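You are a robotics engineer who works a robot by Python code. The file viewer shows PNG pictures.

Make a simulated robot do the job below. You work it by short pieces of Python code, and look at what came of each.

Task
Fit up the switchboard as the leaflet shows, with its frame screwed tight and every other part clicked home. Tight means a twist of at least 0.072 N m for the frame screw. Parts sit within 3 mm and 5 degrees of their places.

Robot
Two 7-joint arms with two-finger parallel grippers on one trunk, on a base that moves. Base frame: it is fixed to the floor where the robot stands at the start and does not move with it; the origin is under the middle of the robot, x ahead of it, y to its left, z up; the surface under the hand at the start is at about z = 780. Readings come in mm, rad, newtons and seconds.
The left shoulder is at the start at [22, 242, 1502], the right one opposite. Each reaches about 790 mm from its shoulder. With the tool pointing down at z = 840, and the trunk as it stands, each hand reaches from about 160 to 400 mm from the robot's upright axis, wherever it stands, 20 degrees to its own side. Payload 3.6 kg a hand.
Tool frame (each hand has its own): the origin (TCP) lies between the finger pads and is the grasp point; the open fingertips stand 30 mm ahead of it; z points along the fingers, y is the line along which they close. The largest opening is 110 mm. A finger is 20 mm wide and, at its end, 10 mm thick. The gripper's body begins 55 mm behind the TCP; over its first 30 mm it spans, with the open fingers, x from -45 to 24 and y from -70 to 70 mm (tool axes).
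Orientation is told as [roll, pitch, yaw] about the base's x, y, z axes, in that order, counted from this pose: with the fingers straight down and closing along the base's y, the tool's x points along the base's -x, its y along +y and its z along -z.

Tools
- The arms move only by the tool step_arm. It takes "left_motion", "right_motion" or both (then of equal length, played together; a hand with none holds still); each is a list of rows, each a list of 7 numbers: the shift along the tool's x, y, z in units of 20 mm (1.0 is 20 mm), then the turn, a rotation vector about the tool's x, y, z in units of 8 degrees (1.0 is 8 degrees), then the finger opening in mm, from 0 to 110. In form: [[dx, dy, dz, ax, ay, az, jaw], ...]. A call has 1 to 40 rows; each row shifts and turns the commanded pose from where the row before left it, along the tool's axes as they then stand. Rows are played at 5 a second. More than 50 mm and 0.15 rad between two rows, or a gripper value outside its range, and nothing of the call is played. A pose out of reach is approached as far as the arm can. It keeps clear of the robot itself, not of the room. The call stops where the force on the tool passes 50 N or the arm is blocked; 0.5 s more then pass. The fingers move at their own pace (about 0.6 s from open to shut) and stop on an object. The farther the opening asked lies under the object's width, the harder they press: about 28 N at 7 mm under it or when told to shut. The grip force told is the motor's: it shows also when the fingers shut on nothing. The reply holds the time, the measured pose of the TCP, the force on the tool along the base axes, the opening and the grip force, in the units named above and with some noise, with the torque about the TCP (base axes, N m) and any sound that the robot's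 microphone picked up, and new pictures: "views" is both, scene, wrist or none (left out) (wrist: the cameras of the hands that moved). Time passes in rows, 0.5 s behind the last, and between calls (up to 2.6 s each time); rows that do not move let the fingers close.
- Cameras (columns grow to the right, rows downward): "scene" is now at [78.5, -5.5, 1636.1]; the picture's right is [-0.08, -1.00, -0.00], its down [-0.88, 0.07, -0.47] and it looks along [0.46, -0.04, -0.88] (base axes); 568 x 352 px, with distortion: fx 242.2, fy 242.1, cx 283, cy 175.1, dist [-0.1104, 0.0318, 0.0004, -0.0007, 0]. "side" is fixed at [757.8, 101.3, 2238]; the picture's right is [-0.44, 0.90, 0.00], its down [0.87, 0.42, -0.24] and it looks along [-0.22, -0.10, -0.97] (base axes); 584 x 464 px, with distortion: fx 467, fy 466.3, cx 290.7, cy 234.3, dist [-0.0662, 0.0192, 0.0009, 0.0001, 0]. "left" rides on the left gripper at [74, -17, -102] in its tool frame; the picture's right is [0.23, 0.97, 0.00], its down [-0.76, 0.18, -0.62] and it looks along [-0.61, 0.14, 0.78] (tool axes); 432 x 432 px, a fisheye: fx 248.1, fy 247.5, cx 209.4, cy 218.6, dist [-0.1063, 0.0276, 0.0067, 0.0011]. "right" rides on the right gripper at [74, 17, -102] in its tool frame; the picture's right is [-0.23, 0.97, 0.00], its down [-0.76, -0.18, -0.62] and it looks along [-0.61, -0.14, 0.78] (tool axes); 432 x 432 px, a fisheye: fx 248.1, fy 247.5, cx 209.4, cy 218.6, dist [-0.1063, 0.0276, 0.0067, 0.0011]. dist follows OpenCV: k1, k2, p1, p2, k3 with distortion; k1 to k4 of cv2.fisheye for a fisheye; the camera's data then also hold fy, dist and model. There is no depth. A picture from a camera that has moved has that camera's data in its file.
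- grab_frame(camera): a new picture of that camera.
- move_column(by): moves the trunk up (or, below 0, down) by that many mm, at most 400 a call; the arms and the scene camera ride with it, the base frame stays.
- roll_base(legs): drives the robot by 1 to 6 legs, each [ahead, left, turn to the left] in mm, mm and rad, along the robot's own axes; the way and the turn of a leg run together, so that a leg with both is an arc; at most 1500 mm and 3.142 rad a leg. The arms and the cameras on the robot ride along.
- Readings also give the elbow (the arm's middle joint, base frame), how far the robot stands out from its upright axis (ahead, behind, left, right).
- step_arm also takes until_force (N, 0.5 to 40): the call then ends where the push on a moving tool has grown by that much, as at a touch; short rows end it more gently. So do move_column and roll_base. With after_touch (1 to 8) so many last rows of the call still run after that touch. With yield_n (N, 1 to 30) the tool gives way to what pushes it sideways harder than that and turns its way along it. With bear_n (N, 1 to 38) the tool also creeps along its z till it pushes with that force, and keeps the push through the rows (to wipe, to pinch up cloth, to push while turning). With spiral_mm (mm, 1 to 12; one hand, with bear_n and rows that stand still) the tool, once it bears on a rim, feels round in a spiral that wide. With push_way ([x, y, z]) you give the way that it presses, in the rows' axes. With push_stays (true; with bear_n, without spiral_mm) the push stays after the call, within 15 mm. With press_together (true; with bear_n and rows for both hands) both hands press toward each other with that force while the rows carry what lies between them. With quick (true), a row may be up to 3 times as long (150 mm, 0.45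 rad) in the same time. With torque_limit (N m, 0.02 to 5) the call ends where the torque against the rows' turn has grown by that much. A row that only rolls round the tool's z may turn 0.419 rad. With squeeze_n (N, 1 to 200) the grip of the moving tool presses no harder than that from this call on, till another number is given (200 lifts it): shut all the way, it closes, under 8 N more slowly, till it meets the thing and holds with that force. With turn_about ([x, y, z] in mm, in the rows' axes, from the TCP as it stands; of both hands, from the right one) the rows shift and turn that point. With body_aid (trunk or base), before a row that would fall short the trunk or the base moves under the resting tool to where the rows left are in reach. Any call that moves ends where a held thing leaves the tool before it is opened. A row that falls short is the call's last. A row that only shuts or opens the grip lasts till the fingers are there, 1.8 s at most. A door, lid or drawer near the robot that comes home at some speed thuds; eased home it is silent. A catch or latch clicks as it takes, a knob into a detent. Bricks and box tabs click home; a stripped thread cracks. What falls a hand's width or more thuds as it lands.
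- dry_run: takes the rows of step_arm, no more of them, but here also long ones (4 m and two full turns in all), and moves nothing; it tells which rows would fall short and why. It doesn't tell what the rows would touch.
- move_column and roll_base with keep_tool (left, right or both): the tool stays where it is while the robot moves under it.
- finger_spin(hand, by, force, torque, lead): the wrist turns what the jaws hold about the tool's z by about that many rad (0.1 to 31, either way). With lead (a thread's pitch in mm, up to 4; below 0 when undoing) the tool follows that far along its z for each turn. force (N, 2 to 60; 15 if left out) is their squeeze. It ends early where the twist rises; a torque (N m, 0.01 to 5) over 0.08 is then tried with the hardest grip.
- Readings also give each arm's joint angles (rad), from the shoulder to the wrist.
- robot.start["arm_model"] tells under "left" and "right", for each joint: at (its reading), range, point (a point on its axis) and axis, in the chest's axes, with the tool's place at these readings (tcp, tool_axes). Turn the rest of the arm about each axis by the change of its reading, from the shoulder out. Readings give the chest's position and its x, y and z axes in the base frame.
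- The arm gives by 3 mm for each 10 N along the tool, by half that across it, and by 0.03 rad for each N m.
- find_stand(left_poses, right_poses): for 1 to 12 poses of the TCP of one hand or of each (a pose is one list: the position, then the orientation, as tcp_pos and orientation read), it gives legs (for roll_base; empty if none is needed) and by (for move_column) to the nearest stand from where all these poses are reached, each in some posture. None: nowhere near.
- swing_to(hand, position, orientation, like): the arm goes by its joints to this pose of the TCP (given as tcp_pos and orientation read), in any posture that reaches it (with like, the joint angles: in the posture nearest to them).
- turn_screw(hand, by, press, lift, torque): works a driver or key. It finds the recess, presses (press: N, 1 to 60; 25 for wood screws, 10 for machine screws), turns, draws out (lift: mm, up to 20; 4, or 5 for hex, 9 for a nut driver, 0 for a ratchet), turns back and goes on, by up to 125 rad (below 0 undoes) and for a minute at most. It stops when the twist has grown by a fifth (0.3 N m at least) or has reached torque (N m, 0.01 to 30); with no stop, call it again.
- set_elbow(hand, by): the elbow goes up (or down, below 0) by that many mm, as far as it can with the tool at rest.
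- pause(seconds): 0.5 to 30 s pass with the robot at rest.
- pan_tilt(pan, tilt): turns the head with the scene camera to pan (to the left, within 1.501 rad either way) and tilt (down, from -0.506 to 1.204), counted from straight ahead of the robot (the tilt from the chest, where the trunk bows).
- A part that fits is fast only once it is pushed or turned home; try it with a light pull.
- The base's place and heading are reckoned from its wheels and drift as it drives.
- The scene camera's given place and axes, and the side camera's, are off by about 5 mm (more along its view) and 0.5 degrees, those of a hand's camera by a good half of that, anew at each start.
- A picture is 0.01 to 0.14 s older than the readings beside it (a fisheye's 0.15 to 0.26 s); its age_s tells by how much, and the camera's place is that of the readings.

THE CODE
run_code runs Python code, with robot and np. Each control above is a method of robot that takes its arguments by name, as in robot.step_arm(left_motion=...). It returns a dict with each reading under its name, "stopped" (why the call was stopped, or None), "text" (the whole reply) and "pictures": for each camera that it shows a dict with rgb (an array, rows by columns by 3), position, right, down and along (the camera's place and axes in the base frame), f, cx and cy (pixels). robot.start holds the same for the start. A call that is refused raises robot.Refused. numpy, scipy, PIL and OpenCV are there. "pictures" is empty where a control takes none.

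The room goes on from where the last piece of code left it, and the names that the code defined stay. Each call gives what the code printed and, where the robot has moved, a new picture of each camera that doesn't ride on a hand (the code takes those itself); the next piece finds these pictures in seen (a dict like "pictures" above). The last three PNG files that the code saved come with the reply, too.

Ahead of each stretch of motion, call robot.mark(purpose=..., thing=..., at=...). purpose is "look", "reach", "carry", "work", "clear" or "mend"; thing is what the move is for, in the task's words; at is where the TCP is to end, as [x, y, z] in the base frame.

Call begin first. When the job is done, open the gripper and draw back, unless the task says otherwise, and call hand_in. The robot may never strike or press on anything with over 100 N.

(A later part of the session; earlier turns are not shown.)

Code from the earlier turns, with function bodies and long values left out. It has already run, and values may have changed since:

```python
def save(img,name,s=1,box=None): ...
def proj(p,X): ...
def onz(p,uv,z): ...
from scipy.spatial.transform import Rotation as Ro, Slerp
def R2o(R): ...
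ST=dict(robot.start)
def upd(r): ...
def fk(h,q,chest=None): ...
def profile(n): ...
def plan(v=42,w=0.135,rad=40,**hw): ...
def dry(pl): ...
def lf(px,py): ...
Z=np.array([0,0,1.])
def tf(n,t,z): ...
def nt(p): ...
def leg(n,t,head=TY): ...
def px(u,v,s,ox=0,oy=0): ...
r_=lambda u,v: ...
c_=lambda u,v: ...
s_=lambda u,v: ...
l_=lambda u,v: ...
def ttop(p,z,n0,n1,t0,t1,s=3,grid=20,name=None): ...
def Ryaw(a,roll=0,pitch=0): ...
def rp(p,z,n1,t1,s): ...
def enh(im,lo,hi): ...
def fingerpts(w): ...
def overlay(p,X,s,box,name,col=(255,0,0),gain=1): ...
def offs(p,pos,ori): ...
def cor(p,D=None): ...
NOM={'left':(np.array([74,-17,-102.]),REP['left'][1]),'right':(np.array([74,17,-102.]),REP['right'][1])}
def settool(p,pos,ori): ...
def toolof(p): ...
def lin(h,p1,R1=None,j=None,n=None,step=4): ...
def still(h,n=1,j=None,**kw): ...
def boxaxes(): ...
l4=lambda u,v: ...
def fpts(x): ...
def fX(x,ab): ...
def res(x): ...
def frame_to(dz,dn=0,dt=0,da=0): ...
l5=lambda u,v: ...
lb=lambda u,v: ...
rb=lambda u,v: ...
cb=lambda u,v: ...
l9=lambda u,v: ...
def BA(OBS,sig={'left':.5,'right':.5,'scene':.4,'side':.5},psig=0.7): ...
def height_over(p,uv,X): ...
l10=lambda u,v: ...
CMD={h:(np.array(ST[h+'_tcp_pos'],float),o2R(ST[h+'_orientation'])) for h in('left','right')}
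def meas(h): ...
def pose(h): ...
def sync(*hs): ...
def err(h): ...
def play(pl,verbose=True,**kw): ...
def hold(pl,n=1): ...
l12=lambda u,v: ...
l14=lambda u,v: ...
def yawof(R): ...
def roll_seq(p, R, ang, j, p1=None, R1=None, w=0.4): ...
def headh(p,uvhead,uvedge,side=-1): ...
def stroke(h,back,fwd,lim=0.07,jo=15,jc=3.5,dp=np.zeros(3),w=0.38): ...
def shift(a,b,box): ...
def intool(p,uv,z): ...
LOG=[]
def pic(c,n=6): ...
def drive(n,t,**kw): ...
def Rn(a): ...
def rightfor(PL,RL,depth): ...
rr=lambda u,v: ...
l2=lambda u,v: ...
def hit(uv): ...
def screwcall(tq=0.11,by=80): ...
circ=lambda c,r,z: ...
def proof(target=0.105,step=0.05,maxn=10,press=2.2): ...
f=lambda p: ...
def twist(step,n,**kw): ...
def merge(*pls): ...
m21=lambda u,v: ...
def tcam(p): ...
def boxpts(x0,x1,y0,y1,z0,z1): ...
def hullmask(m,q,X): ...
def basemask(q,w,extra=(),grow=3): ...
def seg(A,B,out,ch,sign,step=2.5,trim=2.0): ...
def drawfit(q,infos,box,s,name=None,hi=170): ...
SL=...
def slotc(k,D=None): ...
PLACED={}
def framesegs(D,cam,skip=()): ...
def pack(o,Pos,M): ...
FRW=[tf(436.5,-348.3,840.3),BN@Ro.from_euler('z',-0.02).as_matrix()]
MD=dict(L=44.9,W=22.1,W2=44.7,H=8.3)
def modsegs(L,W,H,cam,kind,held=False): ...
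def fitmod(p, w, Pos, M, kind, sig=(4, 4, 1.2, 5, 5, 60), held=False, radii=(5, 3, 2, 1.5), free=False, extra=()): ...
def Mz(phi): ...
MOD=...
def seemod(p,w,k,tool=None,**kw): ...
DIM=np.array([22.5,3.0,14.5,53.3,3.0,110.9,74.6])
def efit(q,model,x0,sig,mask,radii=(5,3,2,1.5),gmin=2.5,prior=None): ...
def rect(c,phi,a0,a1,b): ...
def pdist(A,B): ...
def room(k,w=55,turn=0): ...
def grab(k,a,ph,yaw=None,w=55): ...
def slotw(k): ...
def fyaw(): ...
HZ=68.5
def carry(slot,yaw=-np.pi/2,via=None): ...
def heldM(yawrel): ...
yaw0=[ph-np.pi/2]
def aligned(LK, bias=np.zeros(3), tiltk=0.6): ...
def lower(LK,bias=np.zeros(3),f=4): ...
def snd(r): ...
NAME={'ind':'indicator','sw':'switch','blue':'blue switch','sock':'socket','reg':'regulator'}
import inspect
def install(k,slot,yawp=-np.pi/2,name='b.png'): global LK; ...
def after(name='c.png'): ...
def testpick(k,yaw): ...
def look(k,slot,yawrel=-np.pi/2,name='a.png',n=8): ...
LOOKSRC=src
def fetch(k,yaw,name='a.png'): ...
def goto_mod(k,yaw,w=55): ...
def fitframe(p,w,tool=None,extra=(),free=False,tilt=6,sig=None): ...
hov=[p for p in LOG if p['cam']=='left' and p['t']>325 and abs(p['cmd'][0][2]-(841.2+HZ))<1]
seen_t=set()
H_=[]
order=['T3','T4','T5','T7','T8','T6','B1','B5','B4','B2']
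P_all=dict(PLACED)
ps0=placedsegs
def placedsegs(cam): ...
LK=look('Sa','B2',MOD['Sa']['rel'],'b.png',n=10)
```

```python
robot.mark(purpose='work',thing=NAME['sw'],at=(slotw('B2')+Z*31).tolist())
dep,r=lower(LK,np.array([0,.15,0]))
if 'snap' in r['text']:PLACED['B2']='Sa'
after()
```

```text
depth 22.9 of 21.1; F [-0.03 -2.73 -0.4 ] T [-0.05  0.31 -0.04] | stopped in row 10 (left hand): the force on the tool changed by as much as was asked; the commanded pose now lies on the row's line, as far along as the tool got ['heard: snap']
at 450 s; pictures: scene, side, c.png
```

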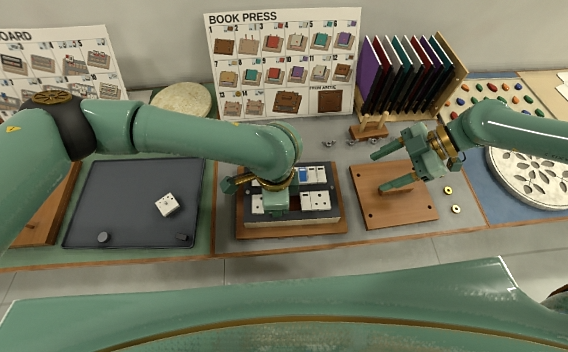

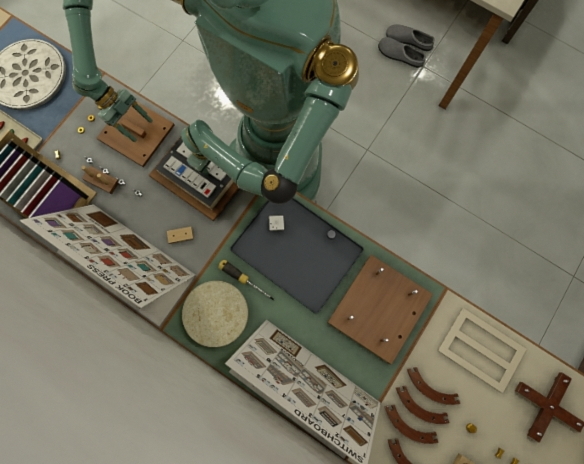

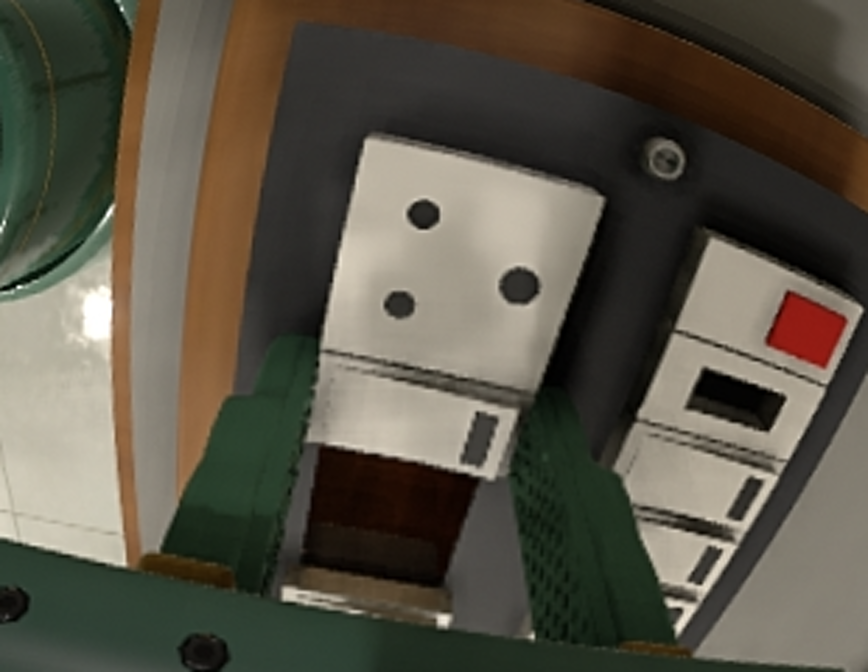

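```python
fetch('REG',-0.93)
robot.mark(purpose='carry',thing=NAME['reg'],at=(slotw('B3')+Z*31).tolist())
r=carry('B3',-np.pi/2);print(snd(r))
LK=look('REG','B3',MOD['REG']['rel'],'b.png',n=10)
```

```text
released [] [0.14 0.42 1.  ] [ 0.02  0.04 -0.01]
reached 11 rows; err [-2.81  1.66  1.7 ] [-1.24 -8.39  3.77] None []
seen [435.76 -41.41 813.92] [-2.16 -2.02 -0.08  2.62 -0.16 -2.6 ] 87 0.12
grip 43.7 27.8 F [0.07 0.21 0.5 ] err [-1.1   1.19  2.18] [  0.7  -14.41   4.4 ] None
carried 13 rows; w 43.7 err [-1.41  1.45  0.  ] [ 7.76 -9.21  5.76] None
[]
in hand [ 0.35 -0.09 23.6 ] [12.7   0.3   0.12] 52 0.17 | frame [ 0.32 -1.47  0.55 -5.98  5.54 -2.59] 257 0.14
slot minus foot (n,t,z) [  0.51  -2.02 -14.67] module tilt/yaw vs frame (mrad) [18.68 -5.23  2.75]
at 458 s; pictures: scene, side, a.png, b.png
```

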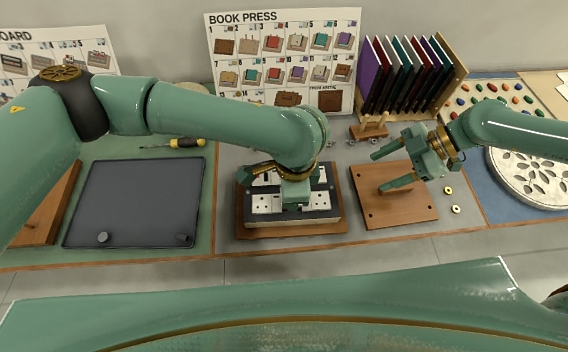

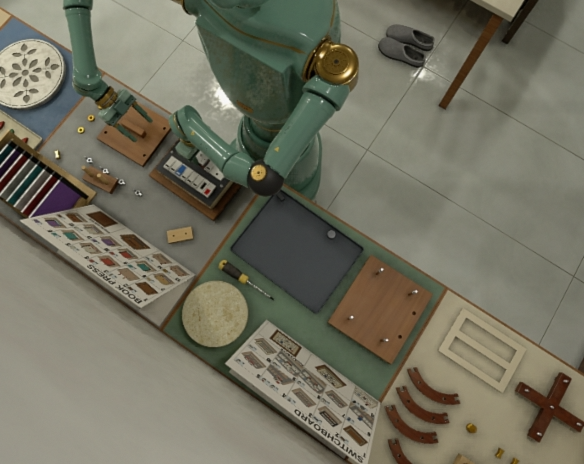

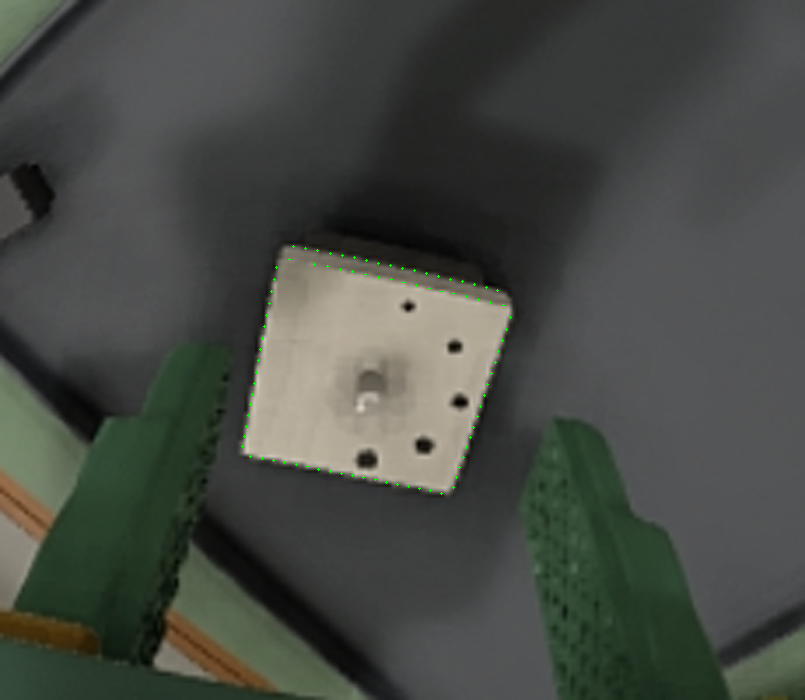

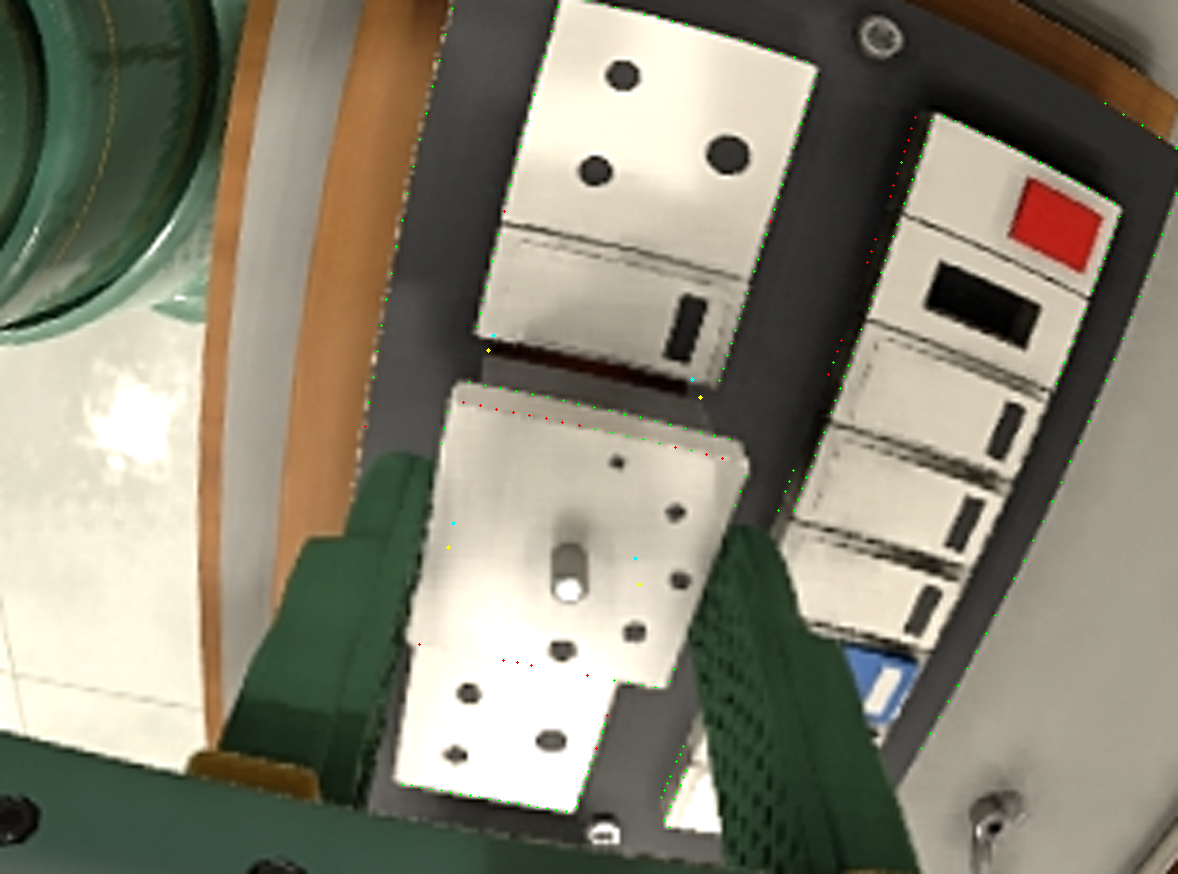

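```python
exec(LOOKSRC.replace("(.4,2,2.5 if dbl else .6,15,3,3)","(.3,2,.4,2,2,2)"),globals())
LK=look('REG','B3',MOD['REG']['rel'],'b.png',n=10)
save(enh(LK['p']['rgb'],0,255),'a.png',7,(150,115,280,255))
```

```text
in hand [ 0.46 -0.09 23.38] [0.42 0.3  0.34] 51 0.29 | frame [ 0.31 -1.47  0.55 -6.04  5.52 -2.7 ] 257 0.13
slot minus foot (n,t,z) [  0.5   -1.76 -14.89] module tilt/yaw vs frame (mrad) [ 6.46 -5.22  3.04]
at 458 s; pictures: b.png, a.png
```

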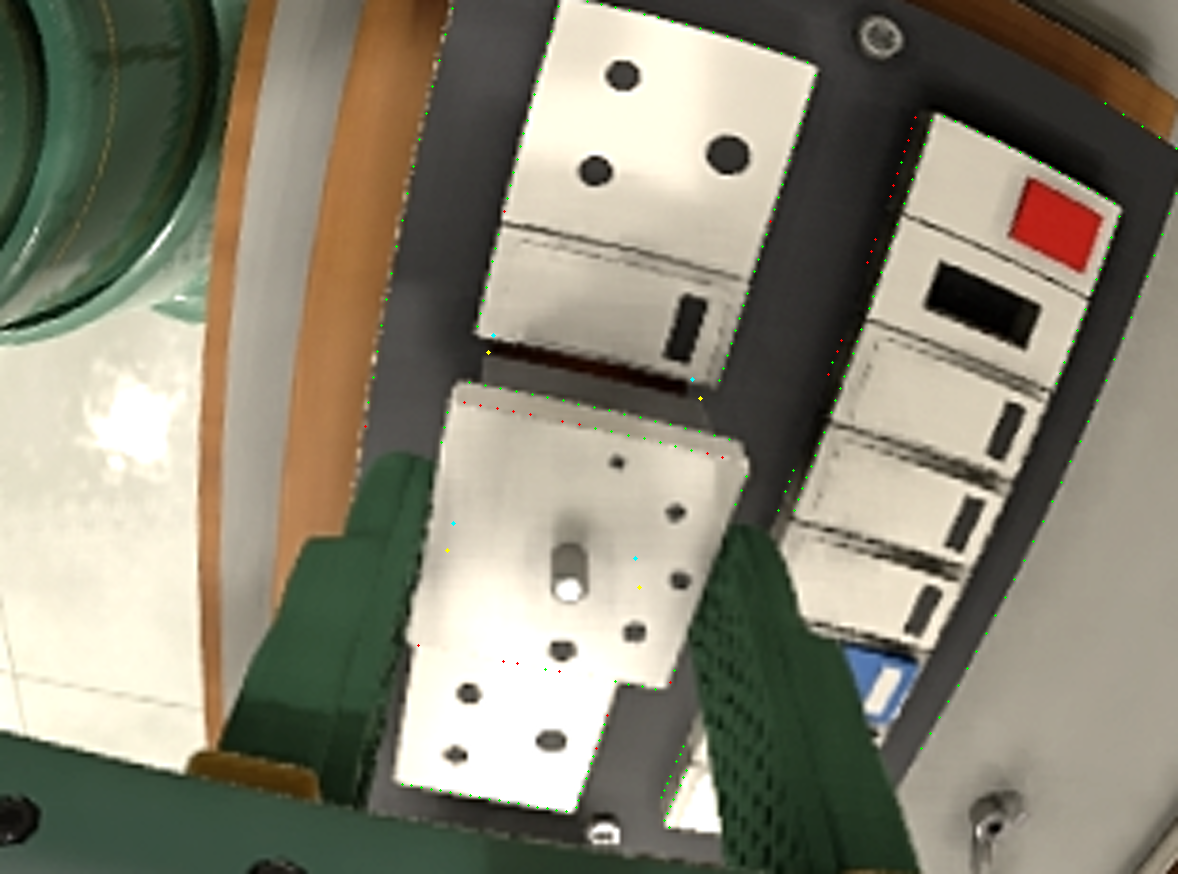

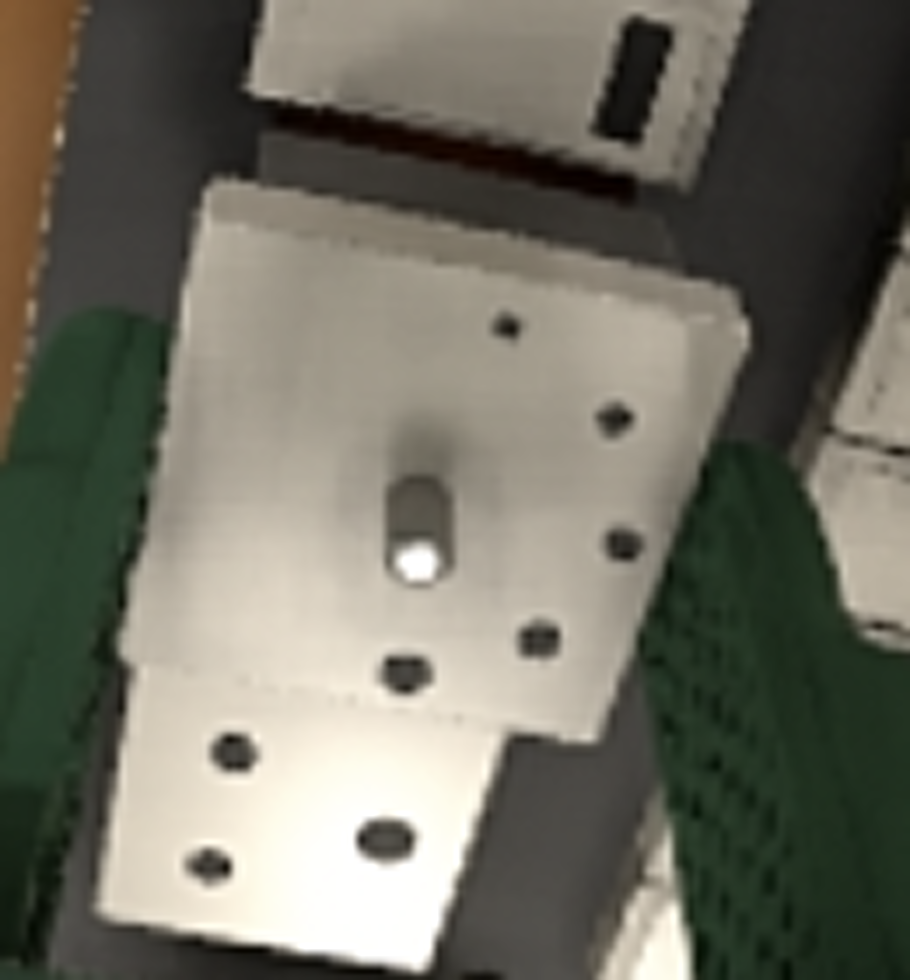

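```python
REGPIC=LK
robot.mark(purpose='work',thing=NAME['reg'],at=(slotw('B3')+Z*31).tolist())
dep,r=lower(LK,np.array([0,0.,0]))
if 'snap' in r['text']:PLACED['B3']='REG'
after()
```

```text
depth 21.2 of 21.1; F [-2.89  1.92  1.2 ] T [-0.01 -0.01  0.03] | stopped in row 9 (left hand): the force on the tool changed by as much as was asked; the commanded pose now lies on the row's line, as far along as the tool got ['heard: snap']
at 461 s; pictures: scene, side, c.png
```

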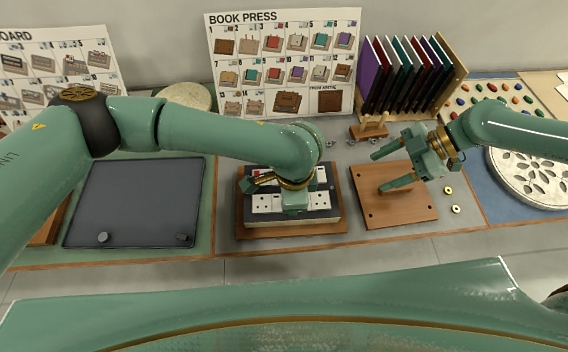

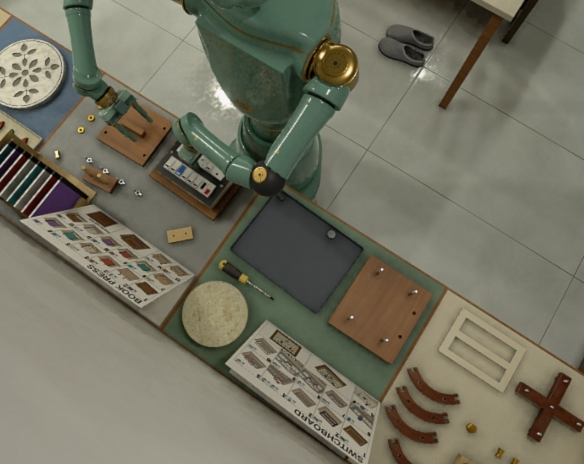

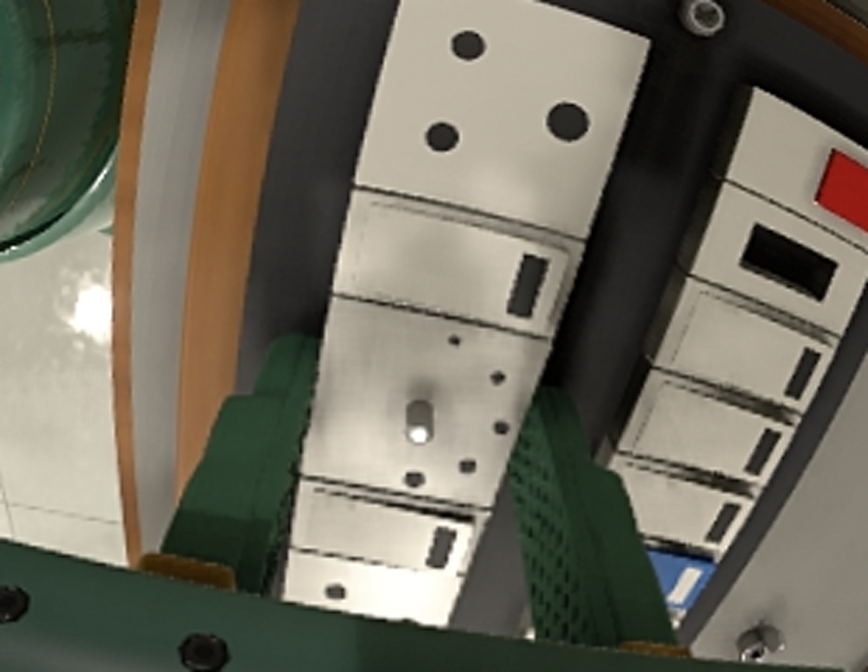

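```python
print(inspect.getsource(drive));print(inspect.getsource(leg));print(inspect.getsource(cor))
Sd_=pic('side',12)
print({k:v for k,v in ST.items() if not k.startswith(('left','right'))})
for nm,uv in[('slippers',(385,50)),('slippers',(425,60)),('table leg',(443,106))]:print(nm,nt(onz(Sd_,uv,0)) if True else 0)
ttop(Sd_,788,290,760,430,960,2,20,'a.png')
save(Sd_['rgb'].astype(np.uint8),'b.png',6,(420,290,560,410))
```

```text
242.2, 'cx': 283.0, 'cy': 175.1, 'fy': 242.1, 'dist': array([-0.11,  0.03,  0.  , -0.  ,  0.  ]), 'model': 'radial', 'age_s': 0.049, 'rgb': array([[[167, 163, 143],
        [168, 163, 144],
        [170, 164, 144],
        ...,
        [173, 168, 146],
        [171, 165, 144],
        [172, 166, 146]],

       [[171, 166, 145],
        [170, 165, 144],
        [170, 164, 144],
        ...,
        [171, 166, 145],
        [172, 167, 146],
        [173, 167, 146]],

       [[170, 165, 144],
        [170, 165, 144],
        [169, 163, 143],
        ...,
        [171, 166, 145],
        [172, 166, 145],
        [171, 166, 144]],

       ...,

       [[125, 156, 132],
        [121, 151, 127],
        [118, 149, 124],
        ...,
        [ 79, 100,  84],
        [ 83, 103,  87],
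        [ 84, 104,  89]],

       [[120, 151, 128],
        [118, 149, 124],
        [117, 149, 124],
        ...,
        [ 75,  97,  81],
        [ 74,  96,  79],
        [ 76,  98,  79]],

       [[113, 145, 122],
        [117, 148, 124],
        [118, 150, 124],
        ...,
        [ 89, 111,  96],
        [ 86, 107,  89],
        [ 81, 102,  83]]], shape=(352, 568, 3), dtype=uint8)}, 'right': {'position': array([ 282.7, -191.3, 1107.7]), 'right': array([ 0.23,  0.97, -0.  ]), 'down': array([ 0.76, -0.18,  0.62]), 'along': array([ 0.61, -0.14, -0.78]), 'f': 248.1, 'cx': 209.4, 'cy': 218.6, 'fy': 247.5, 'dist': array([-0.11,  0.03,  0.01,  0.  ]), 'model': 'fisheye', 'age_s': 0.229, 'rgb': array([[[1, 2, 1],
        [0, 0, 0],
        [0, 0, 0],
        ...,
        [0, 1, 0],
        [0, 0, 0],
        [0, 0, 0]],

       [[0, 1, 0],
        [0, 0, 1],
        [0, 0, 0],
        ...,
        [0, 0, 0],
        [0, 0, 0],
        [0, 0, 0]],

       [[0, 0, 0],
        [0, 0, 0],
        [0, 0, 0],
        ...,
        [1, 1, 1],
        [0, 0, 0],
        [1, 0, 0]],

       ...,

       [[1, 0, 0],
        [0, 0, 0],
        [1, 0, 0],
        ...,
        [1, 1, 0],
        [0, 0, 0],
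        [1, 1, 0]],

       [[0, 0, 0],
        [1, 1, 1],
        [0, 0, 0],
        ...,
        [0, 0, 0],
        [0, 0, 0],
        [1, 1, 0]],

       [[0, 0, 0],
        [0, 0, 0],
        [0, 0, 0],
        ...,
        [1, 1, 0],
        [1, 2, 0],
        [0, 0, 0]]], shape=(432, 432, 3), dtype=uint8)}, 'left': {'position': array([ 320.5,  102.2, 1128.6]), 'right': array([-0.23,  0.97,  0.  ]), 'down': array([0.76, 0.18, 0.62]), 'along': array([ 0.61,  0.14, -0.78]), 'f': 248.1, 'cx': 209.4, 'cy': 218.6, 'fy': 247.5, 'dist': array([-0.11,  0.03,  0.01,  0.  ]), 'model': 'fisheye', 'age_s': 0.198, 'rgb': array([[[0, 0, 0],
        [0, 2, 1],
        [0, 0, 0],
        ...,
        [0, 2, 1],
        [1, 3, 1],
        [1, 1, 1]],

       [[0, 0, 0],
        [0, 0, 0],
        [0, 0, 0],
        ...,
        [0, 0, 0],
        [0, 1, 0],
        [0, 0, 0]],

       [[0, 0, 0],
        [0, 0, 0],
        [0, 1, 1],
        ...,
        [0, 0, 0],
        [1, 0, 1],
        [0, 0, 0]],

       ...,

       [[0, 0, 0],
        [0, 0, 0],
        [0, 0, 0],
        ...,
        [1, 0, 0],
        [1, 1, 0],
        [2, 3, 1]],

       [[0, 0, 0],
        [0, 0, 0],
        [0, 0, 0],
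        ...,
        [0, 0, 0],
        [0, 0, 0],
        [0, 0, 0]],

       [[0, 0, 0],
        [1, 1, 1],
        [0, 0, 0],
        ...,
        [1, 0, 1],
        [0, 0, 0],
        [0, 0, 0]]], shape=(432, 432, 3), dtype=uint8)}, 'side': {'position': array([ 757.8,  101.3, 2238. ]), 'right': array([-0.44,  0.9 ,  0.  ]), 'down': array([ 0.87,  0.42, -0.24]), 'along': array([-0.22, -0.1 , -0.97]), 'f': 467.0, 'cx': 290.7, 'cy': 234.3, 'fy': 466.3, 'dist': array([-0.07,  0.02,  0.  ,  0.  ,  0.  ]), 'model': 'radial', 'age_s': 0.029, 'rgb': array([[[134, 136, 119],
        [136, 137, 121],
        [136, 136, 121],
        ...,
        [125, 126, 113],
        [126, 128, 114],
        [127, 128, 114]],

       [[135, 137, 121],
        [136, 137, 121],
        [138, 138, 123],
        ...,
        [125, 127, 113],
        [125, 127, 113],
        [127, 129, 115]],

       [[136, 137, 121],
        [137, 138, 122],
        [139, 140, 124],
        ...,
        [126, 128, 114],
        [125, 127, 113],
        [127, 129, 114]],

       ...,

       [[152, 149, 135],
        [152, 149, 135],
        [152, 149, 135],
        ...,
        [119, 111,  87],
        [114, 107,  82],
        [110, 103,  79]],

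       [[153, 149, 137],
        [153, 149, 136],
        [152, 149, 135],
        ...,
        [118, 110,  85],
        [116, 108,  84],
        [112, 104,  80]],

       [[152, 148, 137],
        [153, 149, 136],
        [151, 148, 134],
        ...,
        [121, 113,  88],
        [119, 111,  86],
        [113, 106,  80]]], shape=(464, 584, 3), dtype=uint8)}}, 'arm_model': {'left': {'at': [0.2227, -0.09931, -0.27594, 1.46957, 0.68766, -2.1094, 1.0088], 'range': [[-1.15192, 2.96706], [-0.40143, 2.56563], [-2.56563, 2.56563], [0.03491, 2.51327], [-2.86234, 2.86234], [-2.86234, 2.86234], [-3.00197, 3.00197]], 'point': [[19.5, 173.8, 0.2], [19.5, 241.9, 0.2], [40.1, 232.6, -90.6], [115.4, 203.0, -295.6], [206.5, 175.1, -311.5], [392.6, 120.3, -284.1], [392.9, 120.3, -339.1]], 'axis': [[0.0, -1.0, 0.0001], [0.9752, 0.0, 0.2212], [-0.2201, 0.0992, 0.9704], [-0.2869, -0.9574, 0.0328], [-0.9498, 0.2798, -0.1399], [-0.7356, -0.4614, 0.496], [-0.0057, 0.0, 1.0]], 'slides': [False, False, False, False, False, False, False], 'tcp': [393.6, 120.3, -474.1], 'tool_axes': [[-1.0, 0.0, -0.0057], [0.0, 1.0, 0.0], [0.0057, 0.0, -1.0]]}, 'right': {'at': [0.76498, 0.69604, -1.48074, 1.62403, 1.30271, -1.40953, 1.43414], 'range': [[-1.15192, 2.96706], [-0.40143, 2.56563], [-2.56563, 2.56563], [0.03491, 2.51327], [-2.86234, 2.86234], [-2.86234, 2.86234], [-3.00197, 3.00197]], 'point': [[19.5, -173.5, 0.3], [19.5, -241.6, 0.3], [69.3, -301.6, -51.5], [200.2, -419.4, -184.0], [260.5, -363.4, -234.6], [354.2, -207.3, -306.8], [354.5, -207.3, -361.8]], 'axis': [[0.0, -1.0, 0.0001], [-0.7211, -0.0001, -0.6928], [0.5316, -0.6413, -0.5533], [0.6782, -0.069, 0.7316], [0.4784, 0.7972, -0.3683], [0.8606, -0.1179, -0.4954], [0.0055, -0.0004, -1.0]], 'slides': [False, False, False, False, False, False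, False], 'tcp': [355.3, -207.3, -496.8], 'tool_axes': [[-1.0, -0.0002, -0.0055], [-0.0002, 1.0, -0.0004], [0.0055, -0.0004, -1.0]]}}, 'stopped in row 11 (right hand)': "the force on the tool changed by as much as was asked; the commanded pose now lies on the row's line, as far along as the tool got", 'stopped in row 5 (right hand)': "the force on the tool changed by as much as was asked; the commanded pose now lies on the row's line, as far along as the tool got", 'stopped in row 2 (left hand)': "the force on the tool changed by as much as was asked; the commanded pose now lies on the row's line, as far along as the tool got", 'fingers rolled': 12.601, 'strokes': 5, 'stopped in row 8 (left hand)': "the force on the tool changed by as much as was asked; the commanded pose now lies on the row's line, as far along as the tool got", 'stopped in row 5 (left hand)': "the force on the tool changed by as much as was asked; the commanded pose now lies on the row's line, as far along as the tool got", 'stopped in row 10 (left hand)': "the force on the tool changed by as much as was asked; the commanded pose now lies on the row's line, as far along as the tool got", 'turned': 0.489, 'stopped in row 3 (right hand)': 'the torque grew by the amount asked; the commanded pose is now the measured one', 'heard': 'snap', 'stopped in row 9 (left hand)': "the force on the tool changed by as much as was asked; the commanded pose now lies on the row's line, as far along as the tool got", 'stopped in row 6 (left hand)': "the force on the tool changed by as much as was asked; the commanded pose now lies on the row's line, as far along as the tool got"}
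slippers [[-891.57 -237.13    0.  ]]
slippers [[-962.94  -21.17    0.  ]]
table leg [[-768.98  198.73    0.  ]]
at 461 s; pictures: a.png, b.png
```

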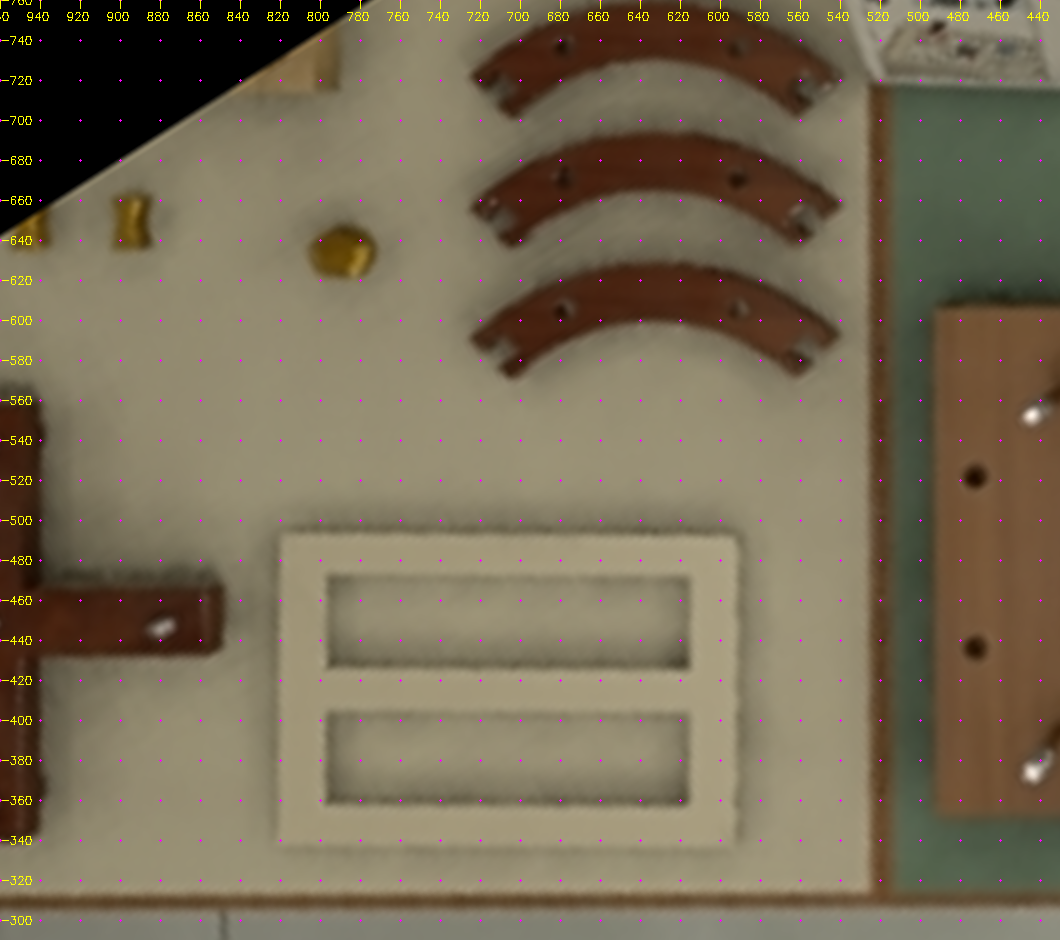

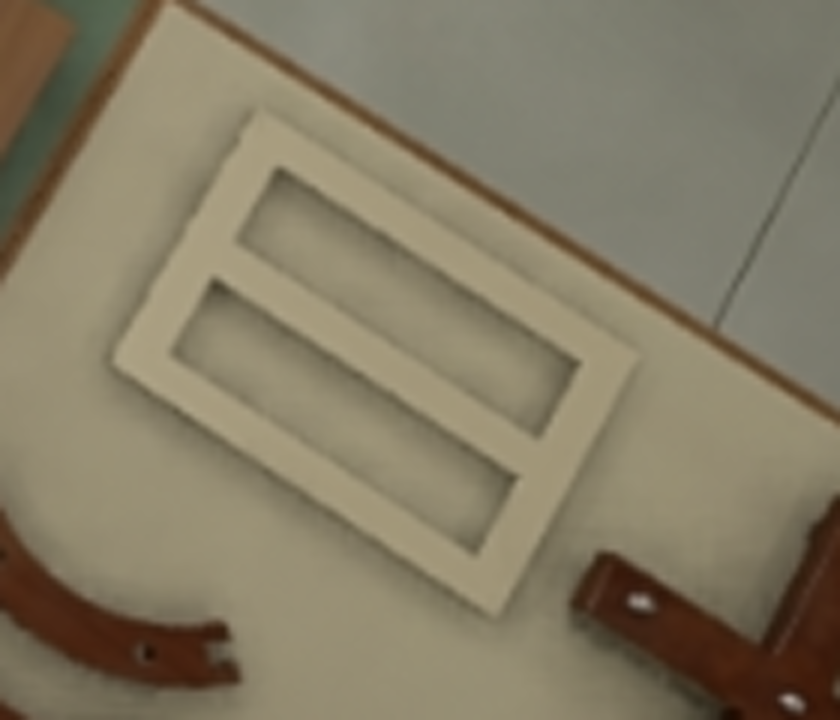

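```python
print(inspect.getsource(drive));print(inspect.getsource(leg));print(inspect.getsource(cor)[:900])
print([l for l in r['text'].split('\n') if not l.startswith(('left_','right_'))])
for h in('left','right'):
    P_,R_=meas(h);print(h,nt(P_),'cam',nt(P_+R_@NOM[h][0]),'tips',[nt(P_+R_@[x,y,30]) for x in(-10,10) for y in(-45,45)],'elbow',nt(ST[h+'_elbow']))
COV=tf(415,705.5,790)
for y in(-np.pi/2,np.pi/2):
    ps=[list(COV+Z*dz)+list(R2o(Ryaw(y))) for dz in(24,70,160)]
    print(y,robot.find_stand(left_poses=[[float(v) for v in a] for a in ps])['text'][:400])
```

```text
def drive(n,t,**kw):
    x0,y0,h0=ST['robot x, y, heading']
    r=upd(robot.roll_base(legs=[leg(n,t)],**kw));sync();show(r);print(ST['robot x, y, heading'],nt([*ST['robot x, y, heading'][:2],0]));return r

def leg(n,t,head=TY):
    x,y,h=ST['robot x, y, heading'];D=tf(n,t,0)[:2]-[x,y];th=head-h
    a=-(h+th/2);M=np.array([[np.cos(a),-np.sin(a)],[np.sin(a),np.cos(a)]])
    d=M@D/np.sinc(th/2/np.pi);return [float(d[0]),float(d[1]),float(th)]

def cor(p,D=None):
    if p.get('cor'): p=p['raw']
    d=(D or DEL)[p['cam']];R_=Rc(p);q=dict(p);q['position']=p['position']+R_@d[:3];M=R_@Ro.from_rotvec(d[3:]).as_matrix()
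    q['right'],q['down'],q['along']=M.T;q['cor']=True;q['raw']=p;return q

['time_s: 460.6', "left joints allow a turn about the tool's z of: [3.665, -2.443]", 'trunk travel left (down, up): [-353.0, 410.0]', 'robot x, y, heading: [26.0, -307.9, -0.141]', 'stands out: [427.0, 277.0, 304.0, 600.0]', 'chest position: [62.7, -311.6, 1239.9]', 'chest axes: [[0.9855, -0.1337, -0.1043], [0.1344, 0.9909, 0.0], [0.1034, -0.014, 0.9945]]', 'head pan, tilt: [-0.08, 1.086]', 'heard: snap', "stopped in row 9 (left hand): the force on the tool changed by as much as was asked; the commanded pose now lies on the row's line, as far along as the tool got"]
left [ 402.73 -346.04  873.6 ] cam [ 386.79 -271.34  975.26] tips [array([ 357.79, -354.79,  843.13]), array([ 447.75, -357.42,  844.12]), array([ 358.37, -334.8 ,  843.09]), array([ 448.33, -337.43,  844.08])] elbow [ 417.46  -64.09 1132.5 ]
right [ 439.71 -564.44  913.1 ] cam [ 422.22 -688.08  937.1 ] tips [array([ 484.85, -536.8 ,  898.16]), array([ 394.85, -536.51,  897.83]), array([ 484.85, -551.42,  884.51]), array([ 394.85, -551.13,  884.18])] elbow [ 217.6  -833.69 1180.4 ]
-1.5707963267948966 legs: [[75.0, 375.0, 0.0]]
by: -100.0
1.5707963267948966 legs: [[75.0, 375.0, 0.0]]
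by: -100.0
at 461 s; pictures: scene, side
```

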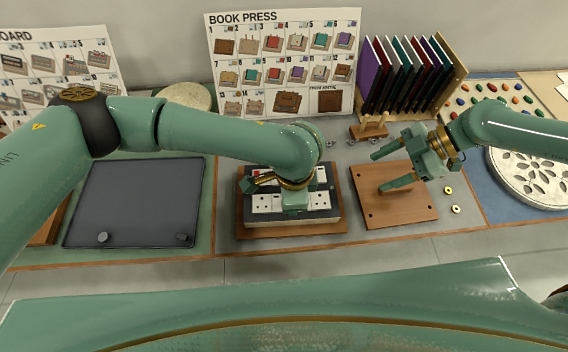

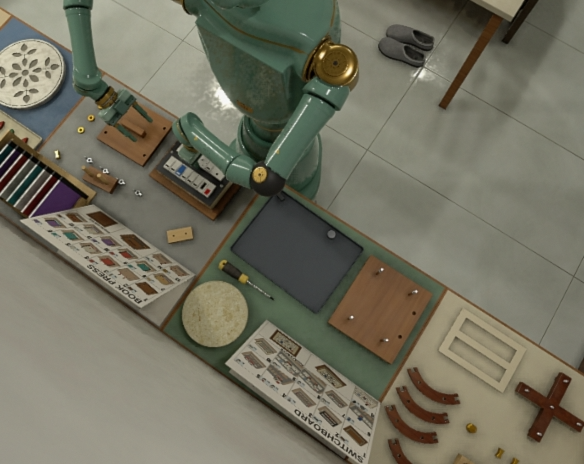

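```python
p,R=pose('left');Rk=Ryaw(-np.pi/2-.005);H1=tf(415,169,948)
pl=plan(v=44,w=.145,rad=45,left=[(np.array([p[0],p[1],935.]),R,55),(H1,Rk,36)])
pl['left']=[(p,R,55)]+pl['left']
tst={'left':pl['left']+[(tf(415,169,812),Rk,36),(tf(415,190,812),Rk,36)]};print(dry(tst))
if dry(tst)=='every row is in reach':
    robot.mark(purpose='reach',thing='cover plate',at=(COV+Z*25).tolist())
    r=play(pl,verbose=False);print(r['stopped'],snd(r),nt(meas('left')[0]),*err('left'),nt(ST['left_elbow']),nt(meas('right')[0]));yaw0[0]=-np.pi/2-.005
S=pic('scene',6);save(S['rgb'].astype(np.uint8),'a.png',6,(220,140,370,250))
Rr=pic('right',8);save(Rr['rgb'].astype(np.uint8),'b.png',6,(140,110,310,240))
```

```text
every row is in reach
None ['heard: pop'] [416.85 168.81 947.6 ] [ 1.85 -0.19 -0.4 ] [ 4.03  4.97 -3.19] [ 156.12  252.18 1228.2 ] [ 440.  -564.4  913. ]
at 465 s; pictures: scene, side, a.png, b.png
```

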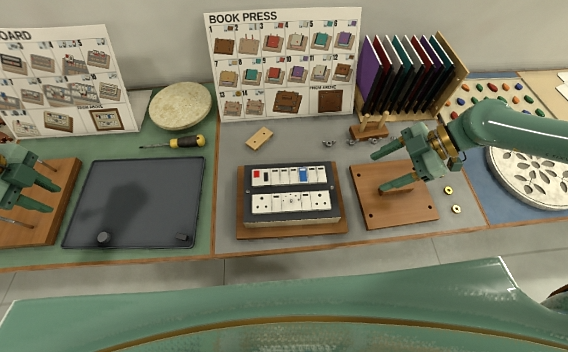

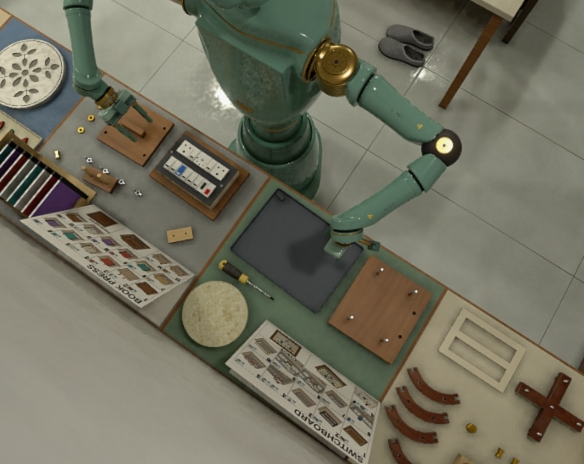

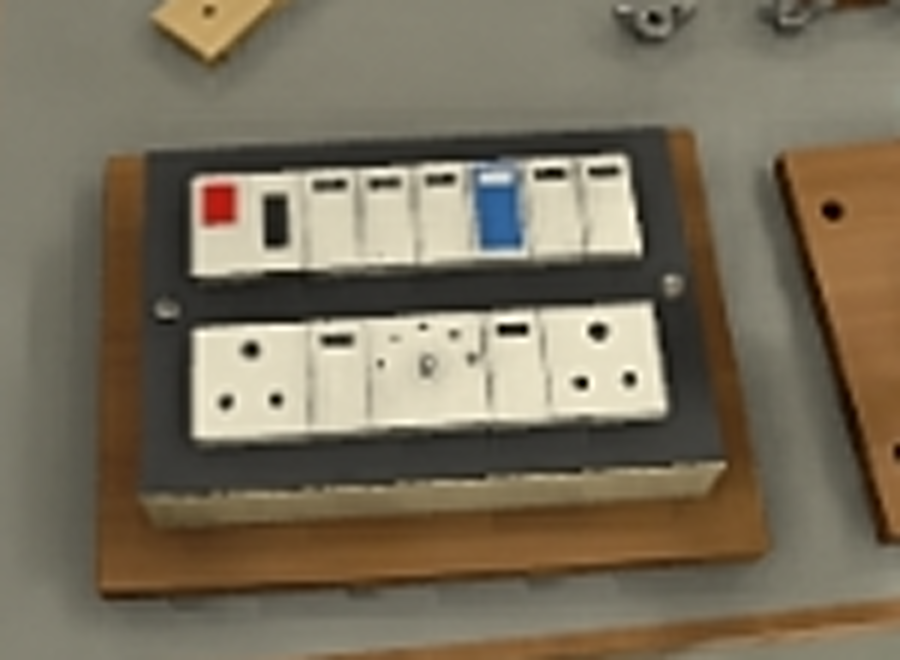

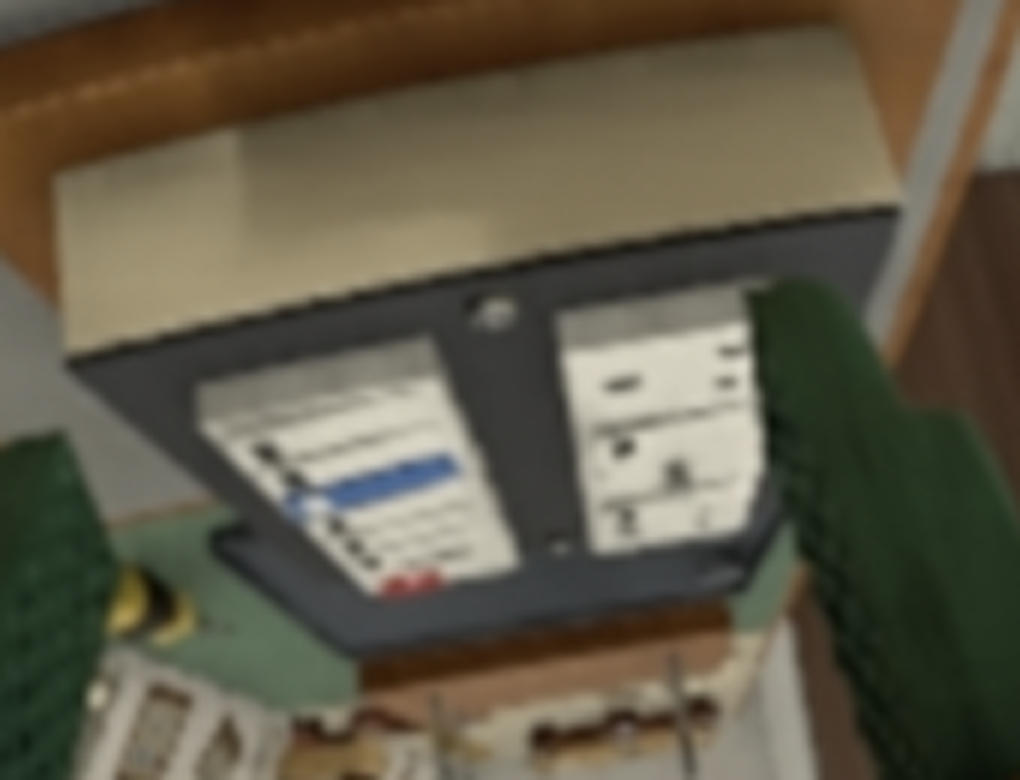

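```python
Rs=Ryaw(fyaw()-np.pi/2);g=slotw('B3')+Z*(8.4+30)
robot.mark(purpose='mend',thing=NAME['reg'],at=g.tolist())
pl=plan(v=44,w=.145,rad=40,left=[(g+Z*45+tf(0,25,0),Rs,23),(g+Z*22,Rs,23),(g+Z*16,Rs,23)]);hold(pl,1)
print(dry(pl));r=play(pl,verbose=False);print(r['stopped'],snd(r),nt(meas('left')[0]),*err('left'));yaw0[0]=fyaw()-np.pi/2
L=pic('left',8);(a,b),x,inf,q=fitframe(L,ST['left_grip_width'],tool=CMD['left']);print(x,inf['n'],inf['mad'],'B3 in tool',a+b@slotc('B3'))
drawfit(q,[inf],(60,40,370,270),3.8,'a.png',hi=230)
```

```text
every row is in reach
None [] [ 405.13 -347.32  896.1 ] [ 2.02 -1.41  0.5 ] [ 1.97 -1.05  3.8 ]
[-1.22  0.82  0.46 -2.91 -0.98 -0.22] 264 0.137438718656264 B3 in tool [ 0.83 -1.22 53.97]
at 468 s; pictures: scene, side, a.png
```

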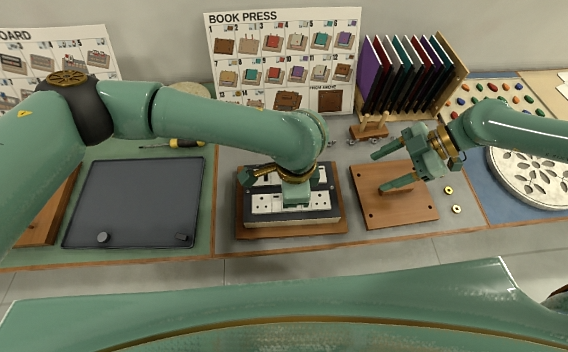

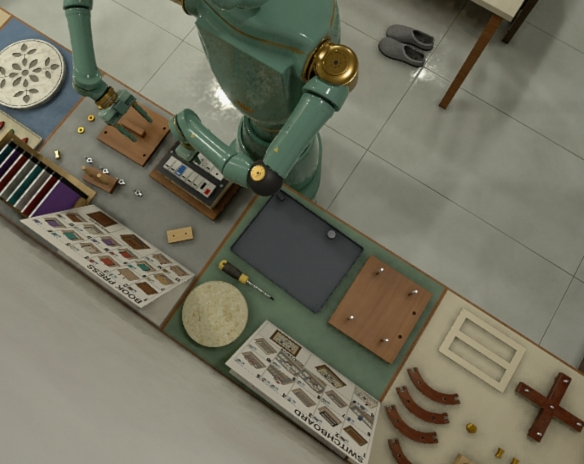

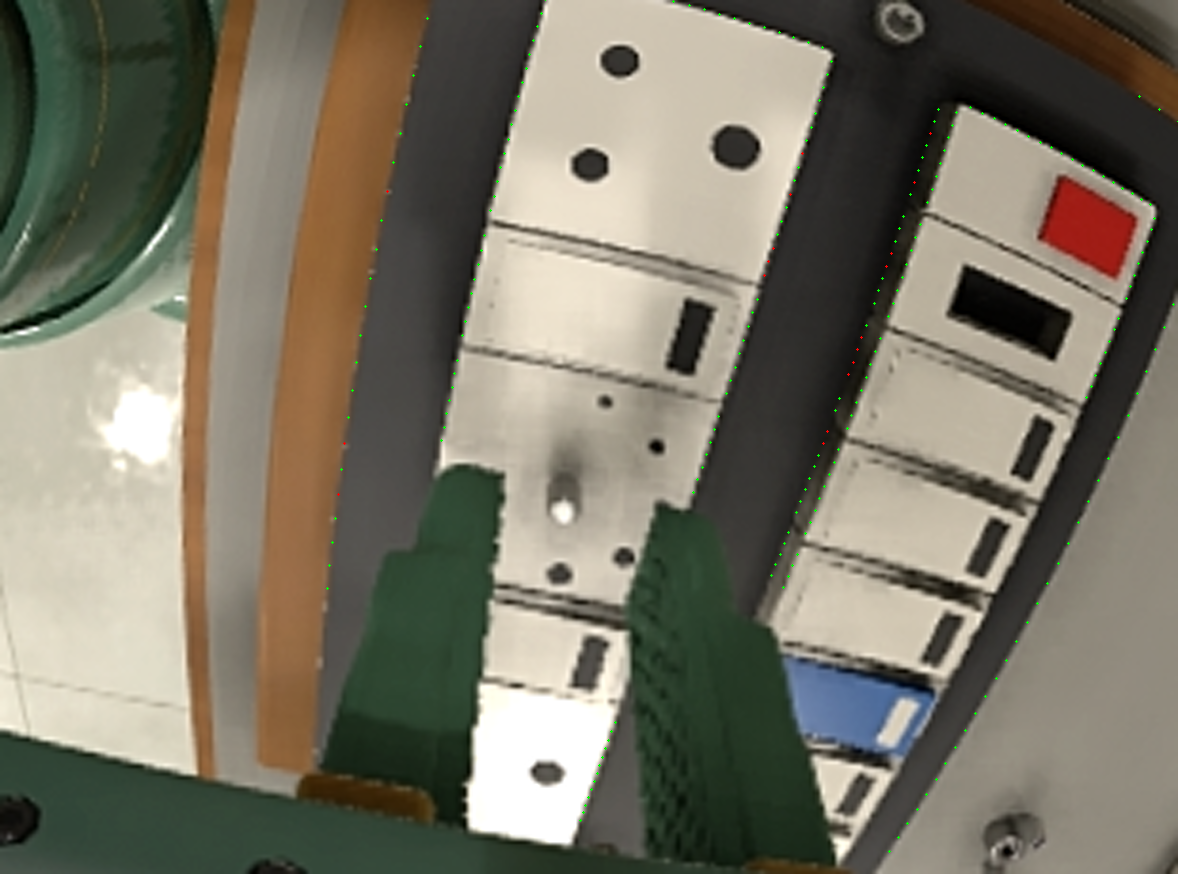

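```python
p,R=pose('left');c=p+R@(a+b@slotc('B3'));g=c+Z*38.4;z0=meas('left')[0][2]
sq=[(g+Z*z,R,23) for z in(11,6,2,-1,-3,-5,-7)]
r=play({'left':sq},verbose=False,until_force=7);print(r['stopped'],snd(r),nt(ST['left_ft_force']),nt(ST['left_wrist_torque']),nt(meas('left')[0]),z0-meas('left')[0][2])
L=pic('left',8);(a,b),x,inf,q=fitframe(L,ST['left_grip_width'],tool=CMD['left']);print(x,inf['n'],inf['mad'],'B3 in tool',a+b@slotc('B3'))
drawfit(q,[inf],(60,40,370,270),3.8,'a.png',hi=230)
```

```text
stopped in row 6 (left hand): the force on the tool changed by as much as was asked; the commanded pose now lies on the row's line, as far along as the tool got ['heard: snap'] [1.21 0.77 1.3 ] [-0.    0.02  0.01] [ 403.25 -346.88  880.6 ] 15.5
[-0.4  -0.02  1.42 -0.07  0.45  3.64] 237 0.13076778050130913 B3 in tool [ 0.78 -0.6  37.97]
at 470 s; pictures: scene, side, a.png
```

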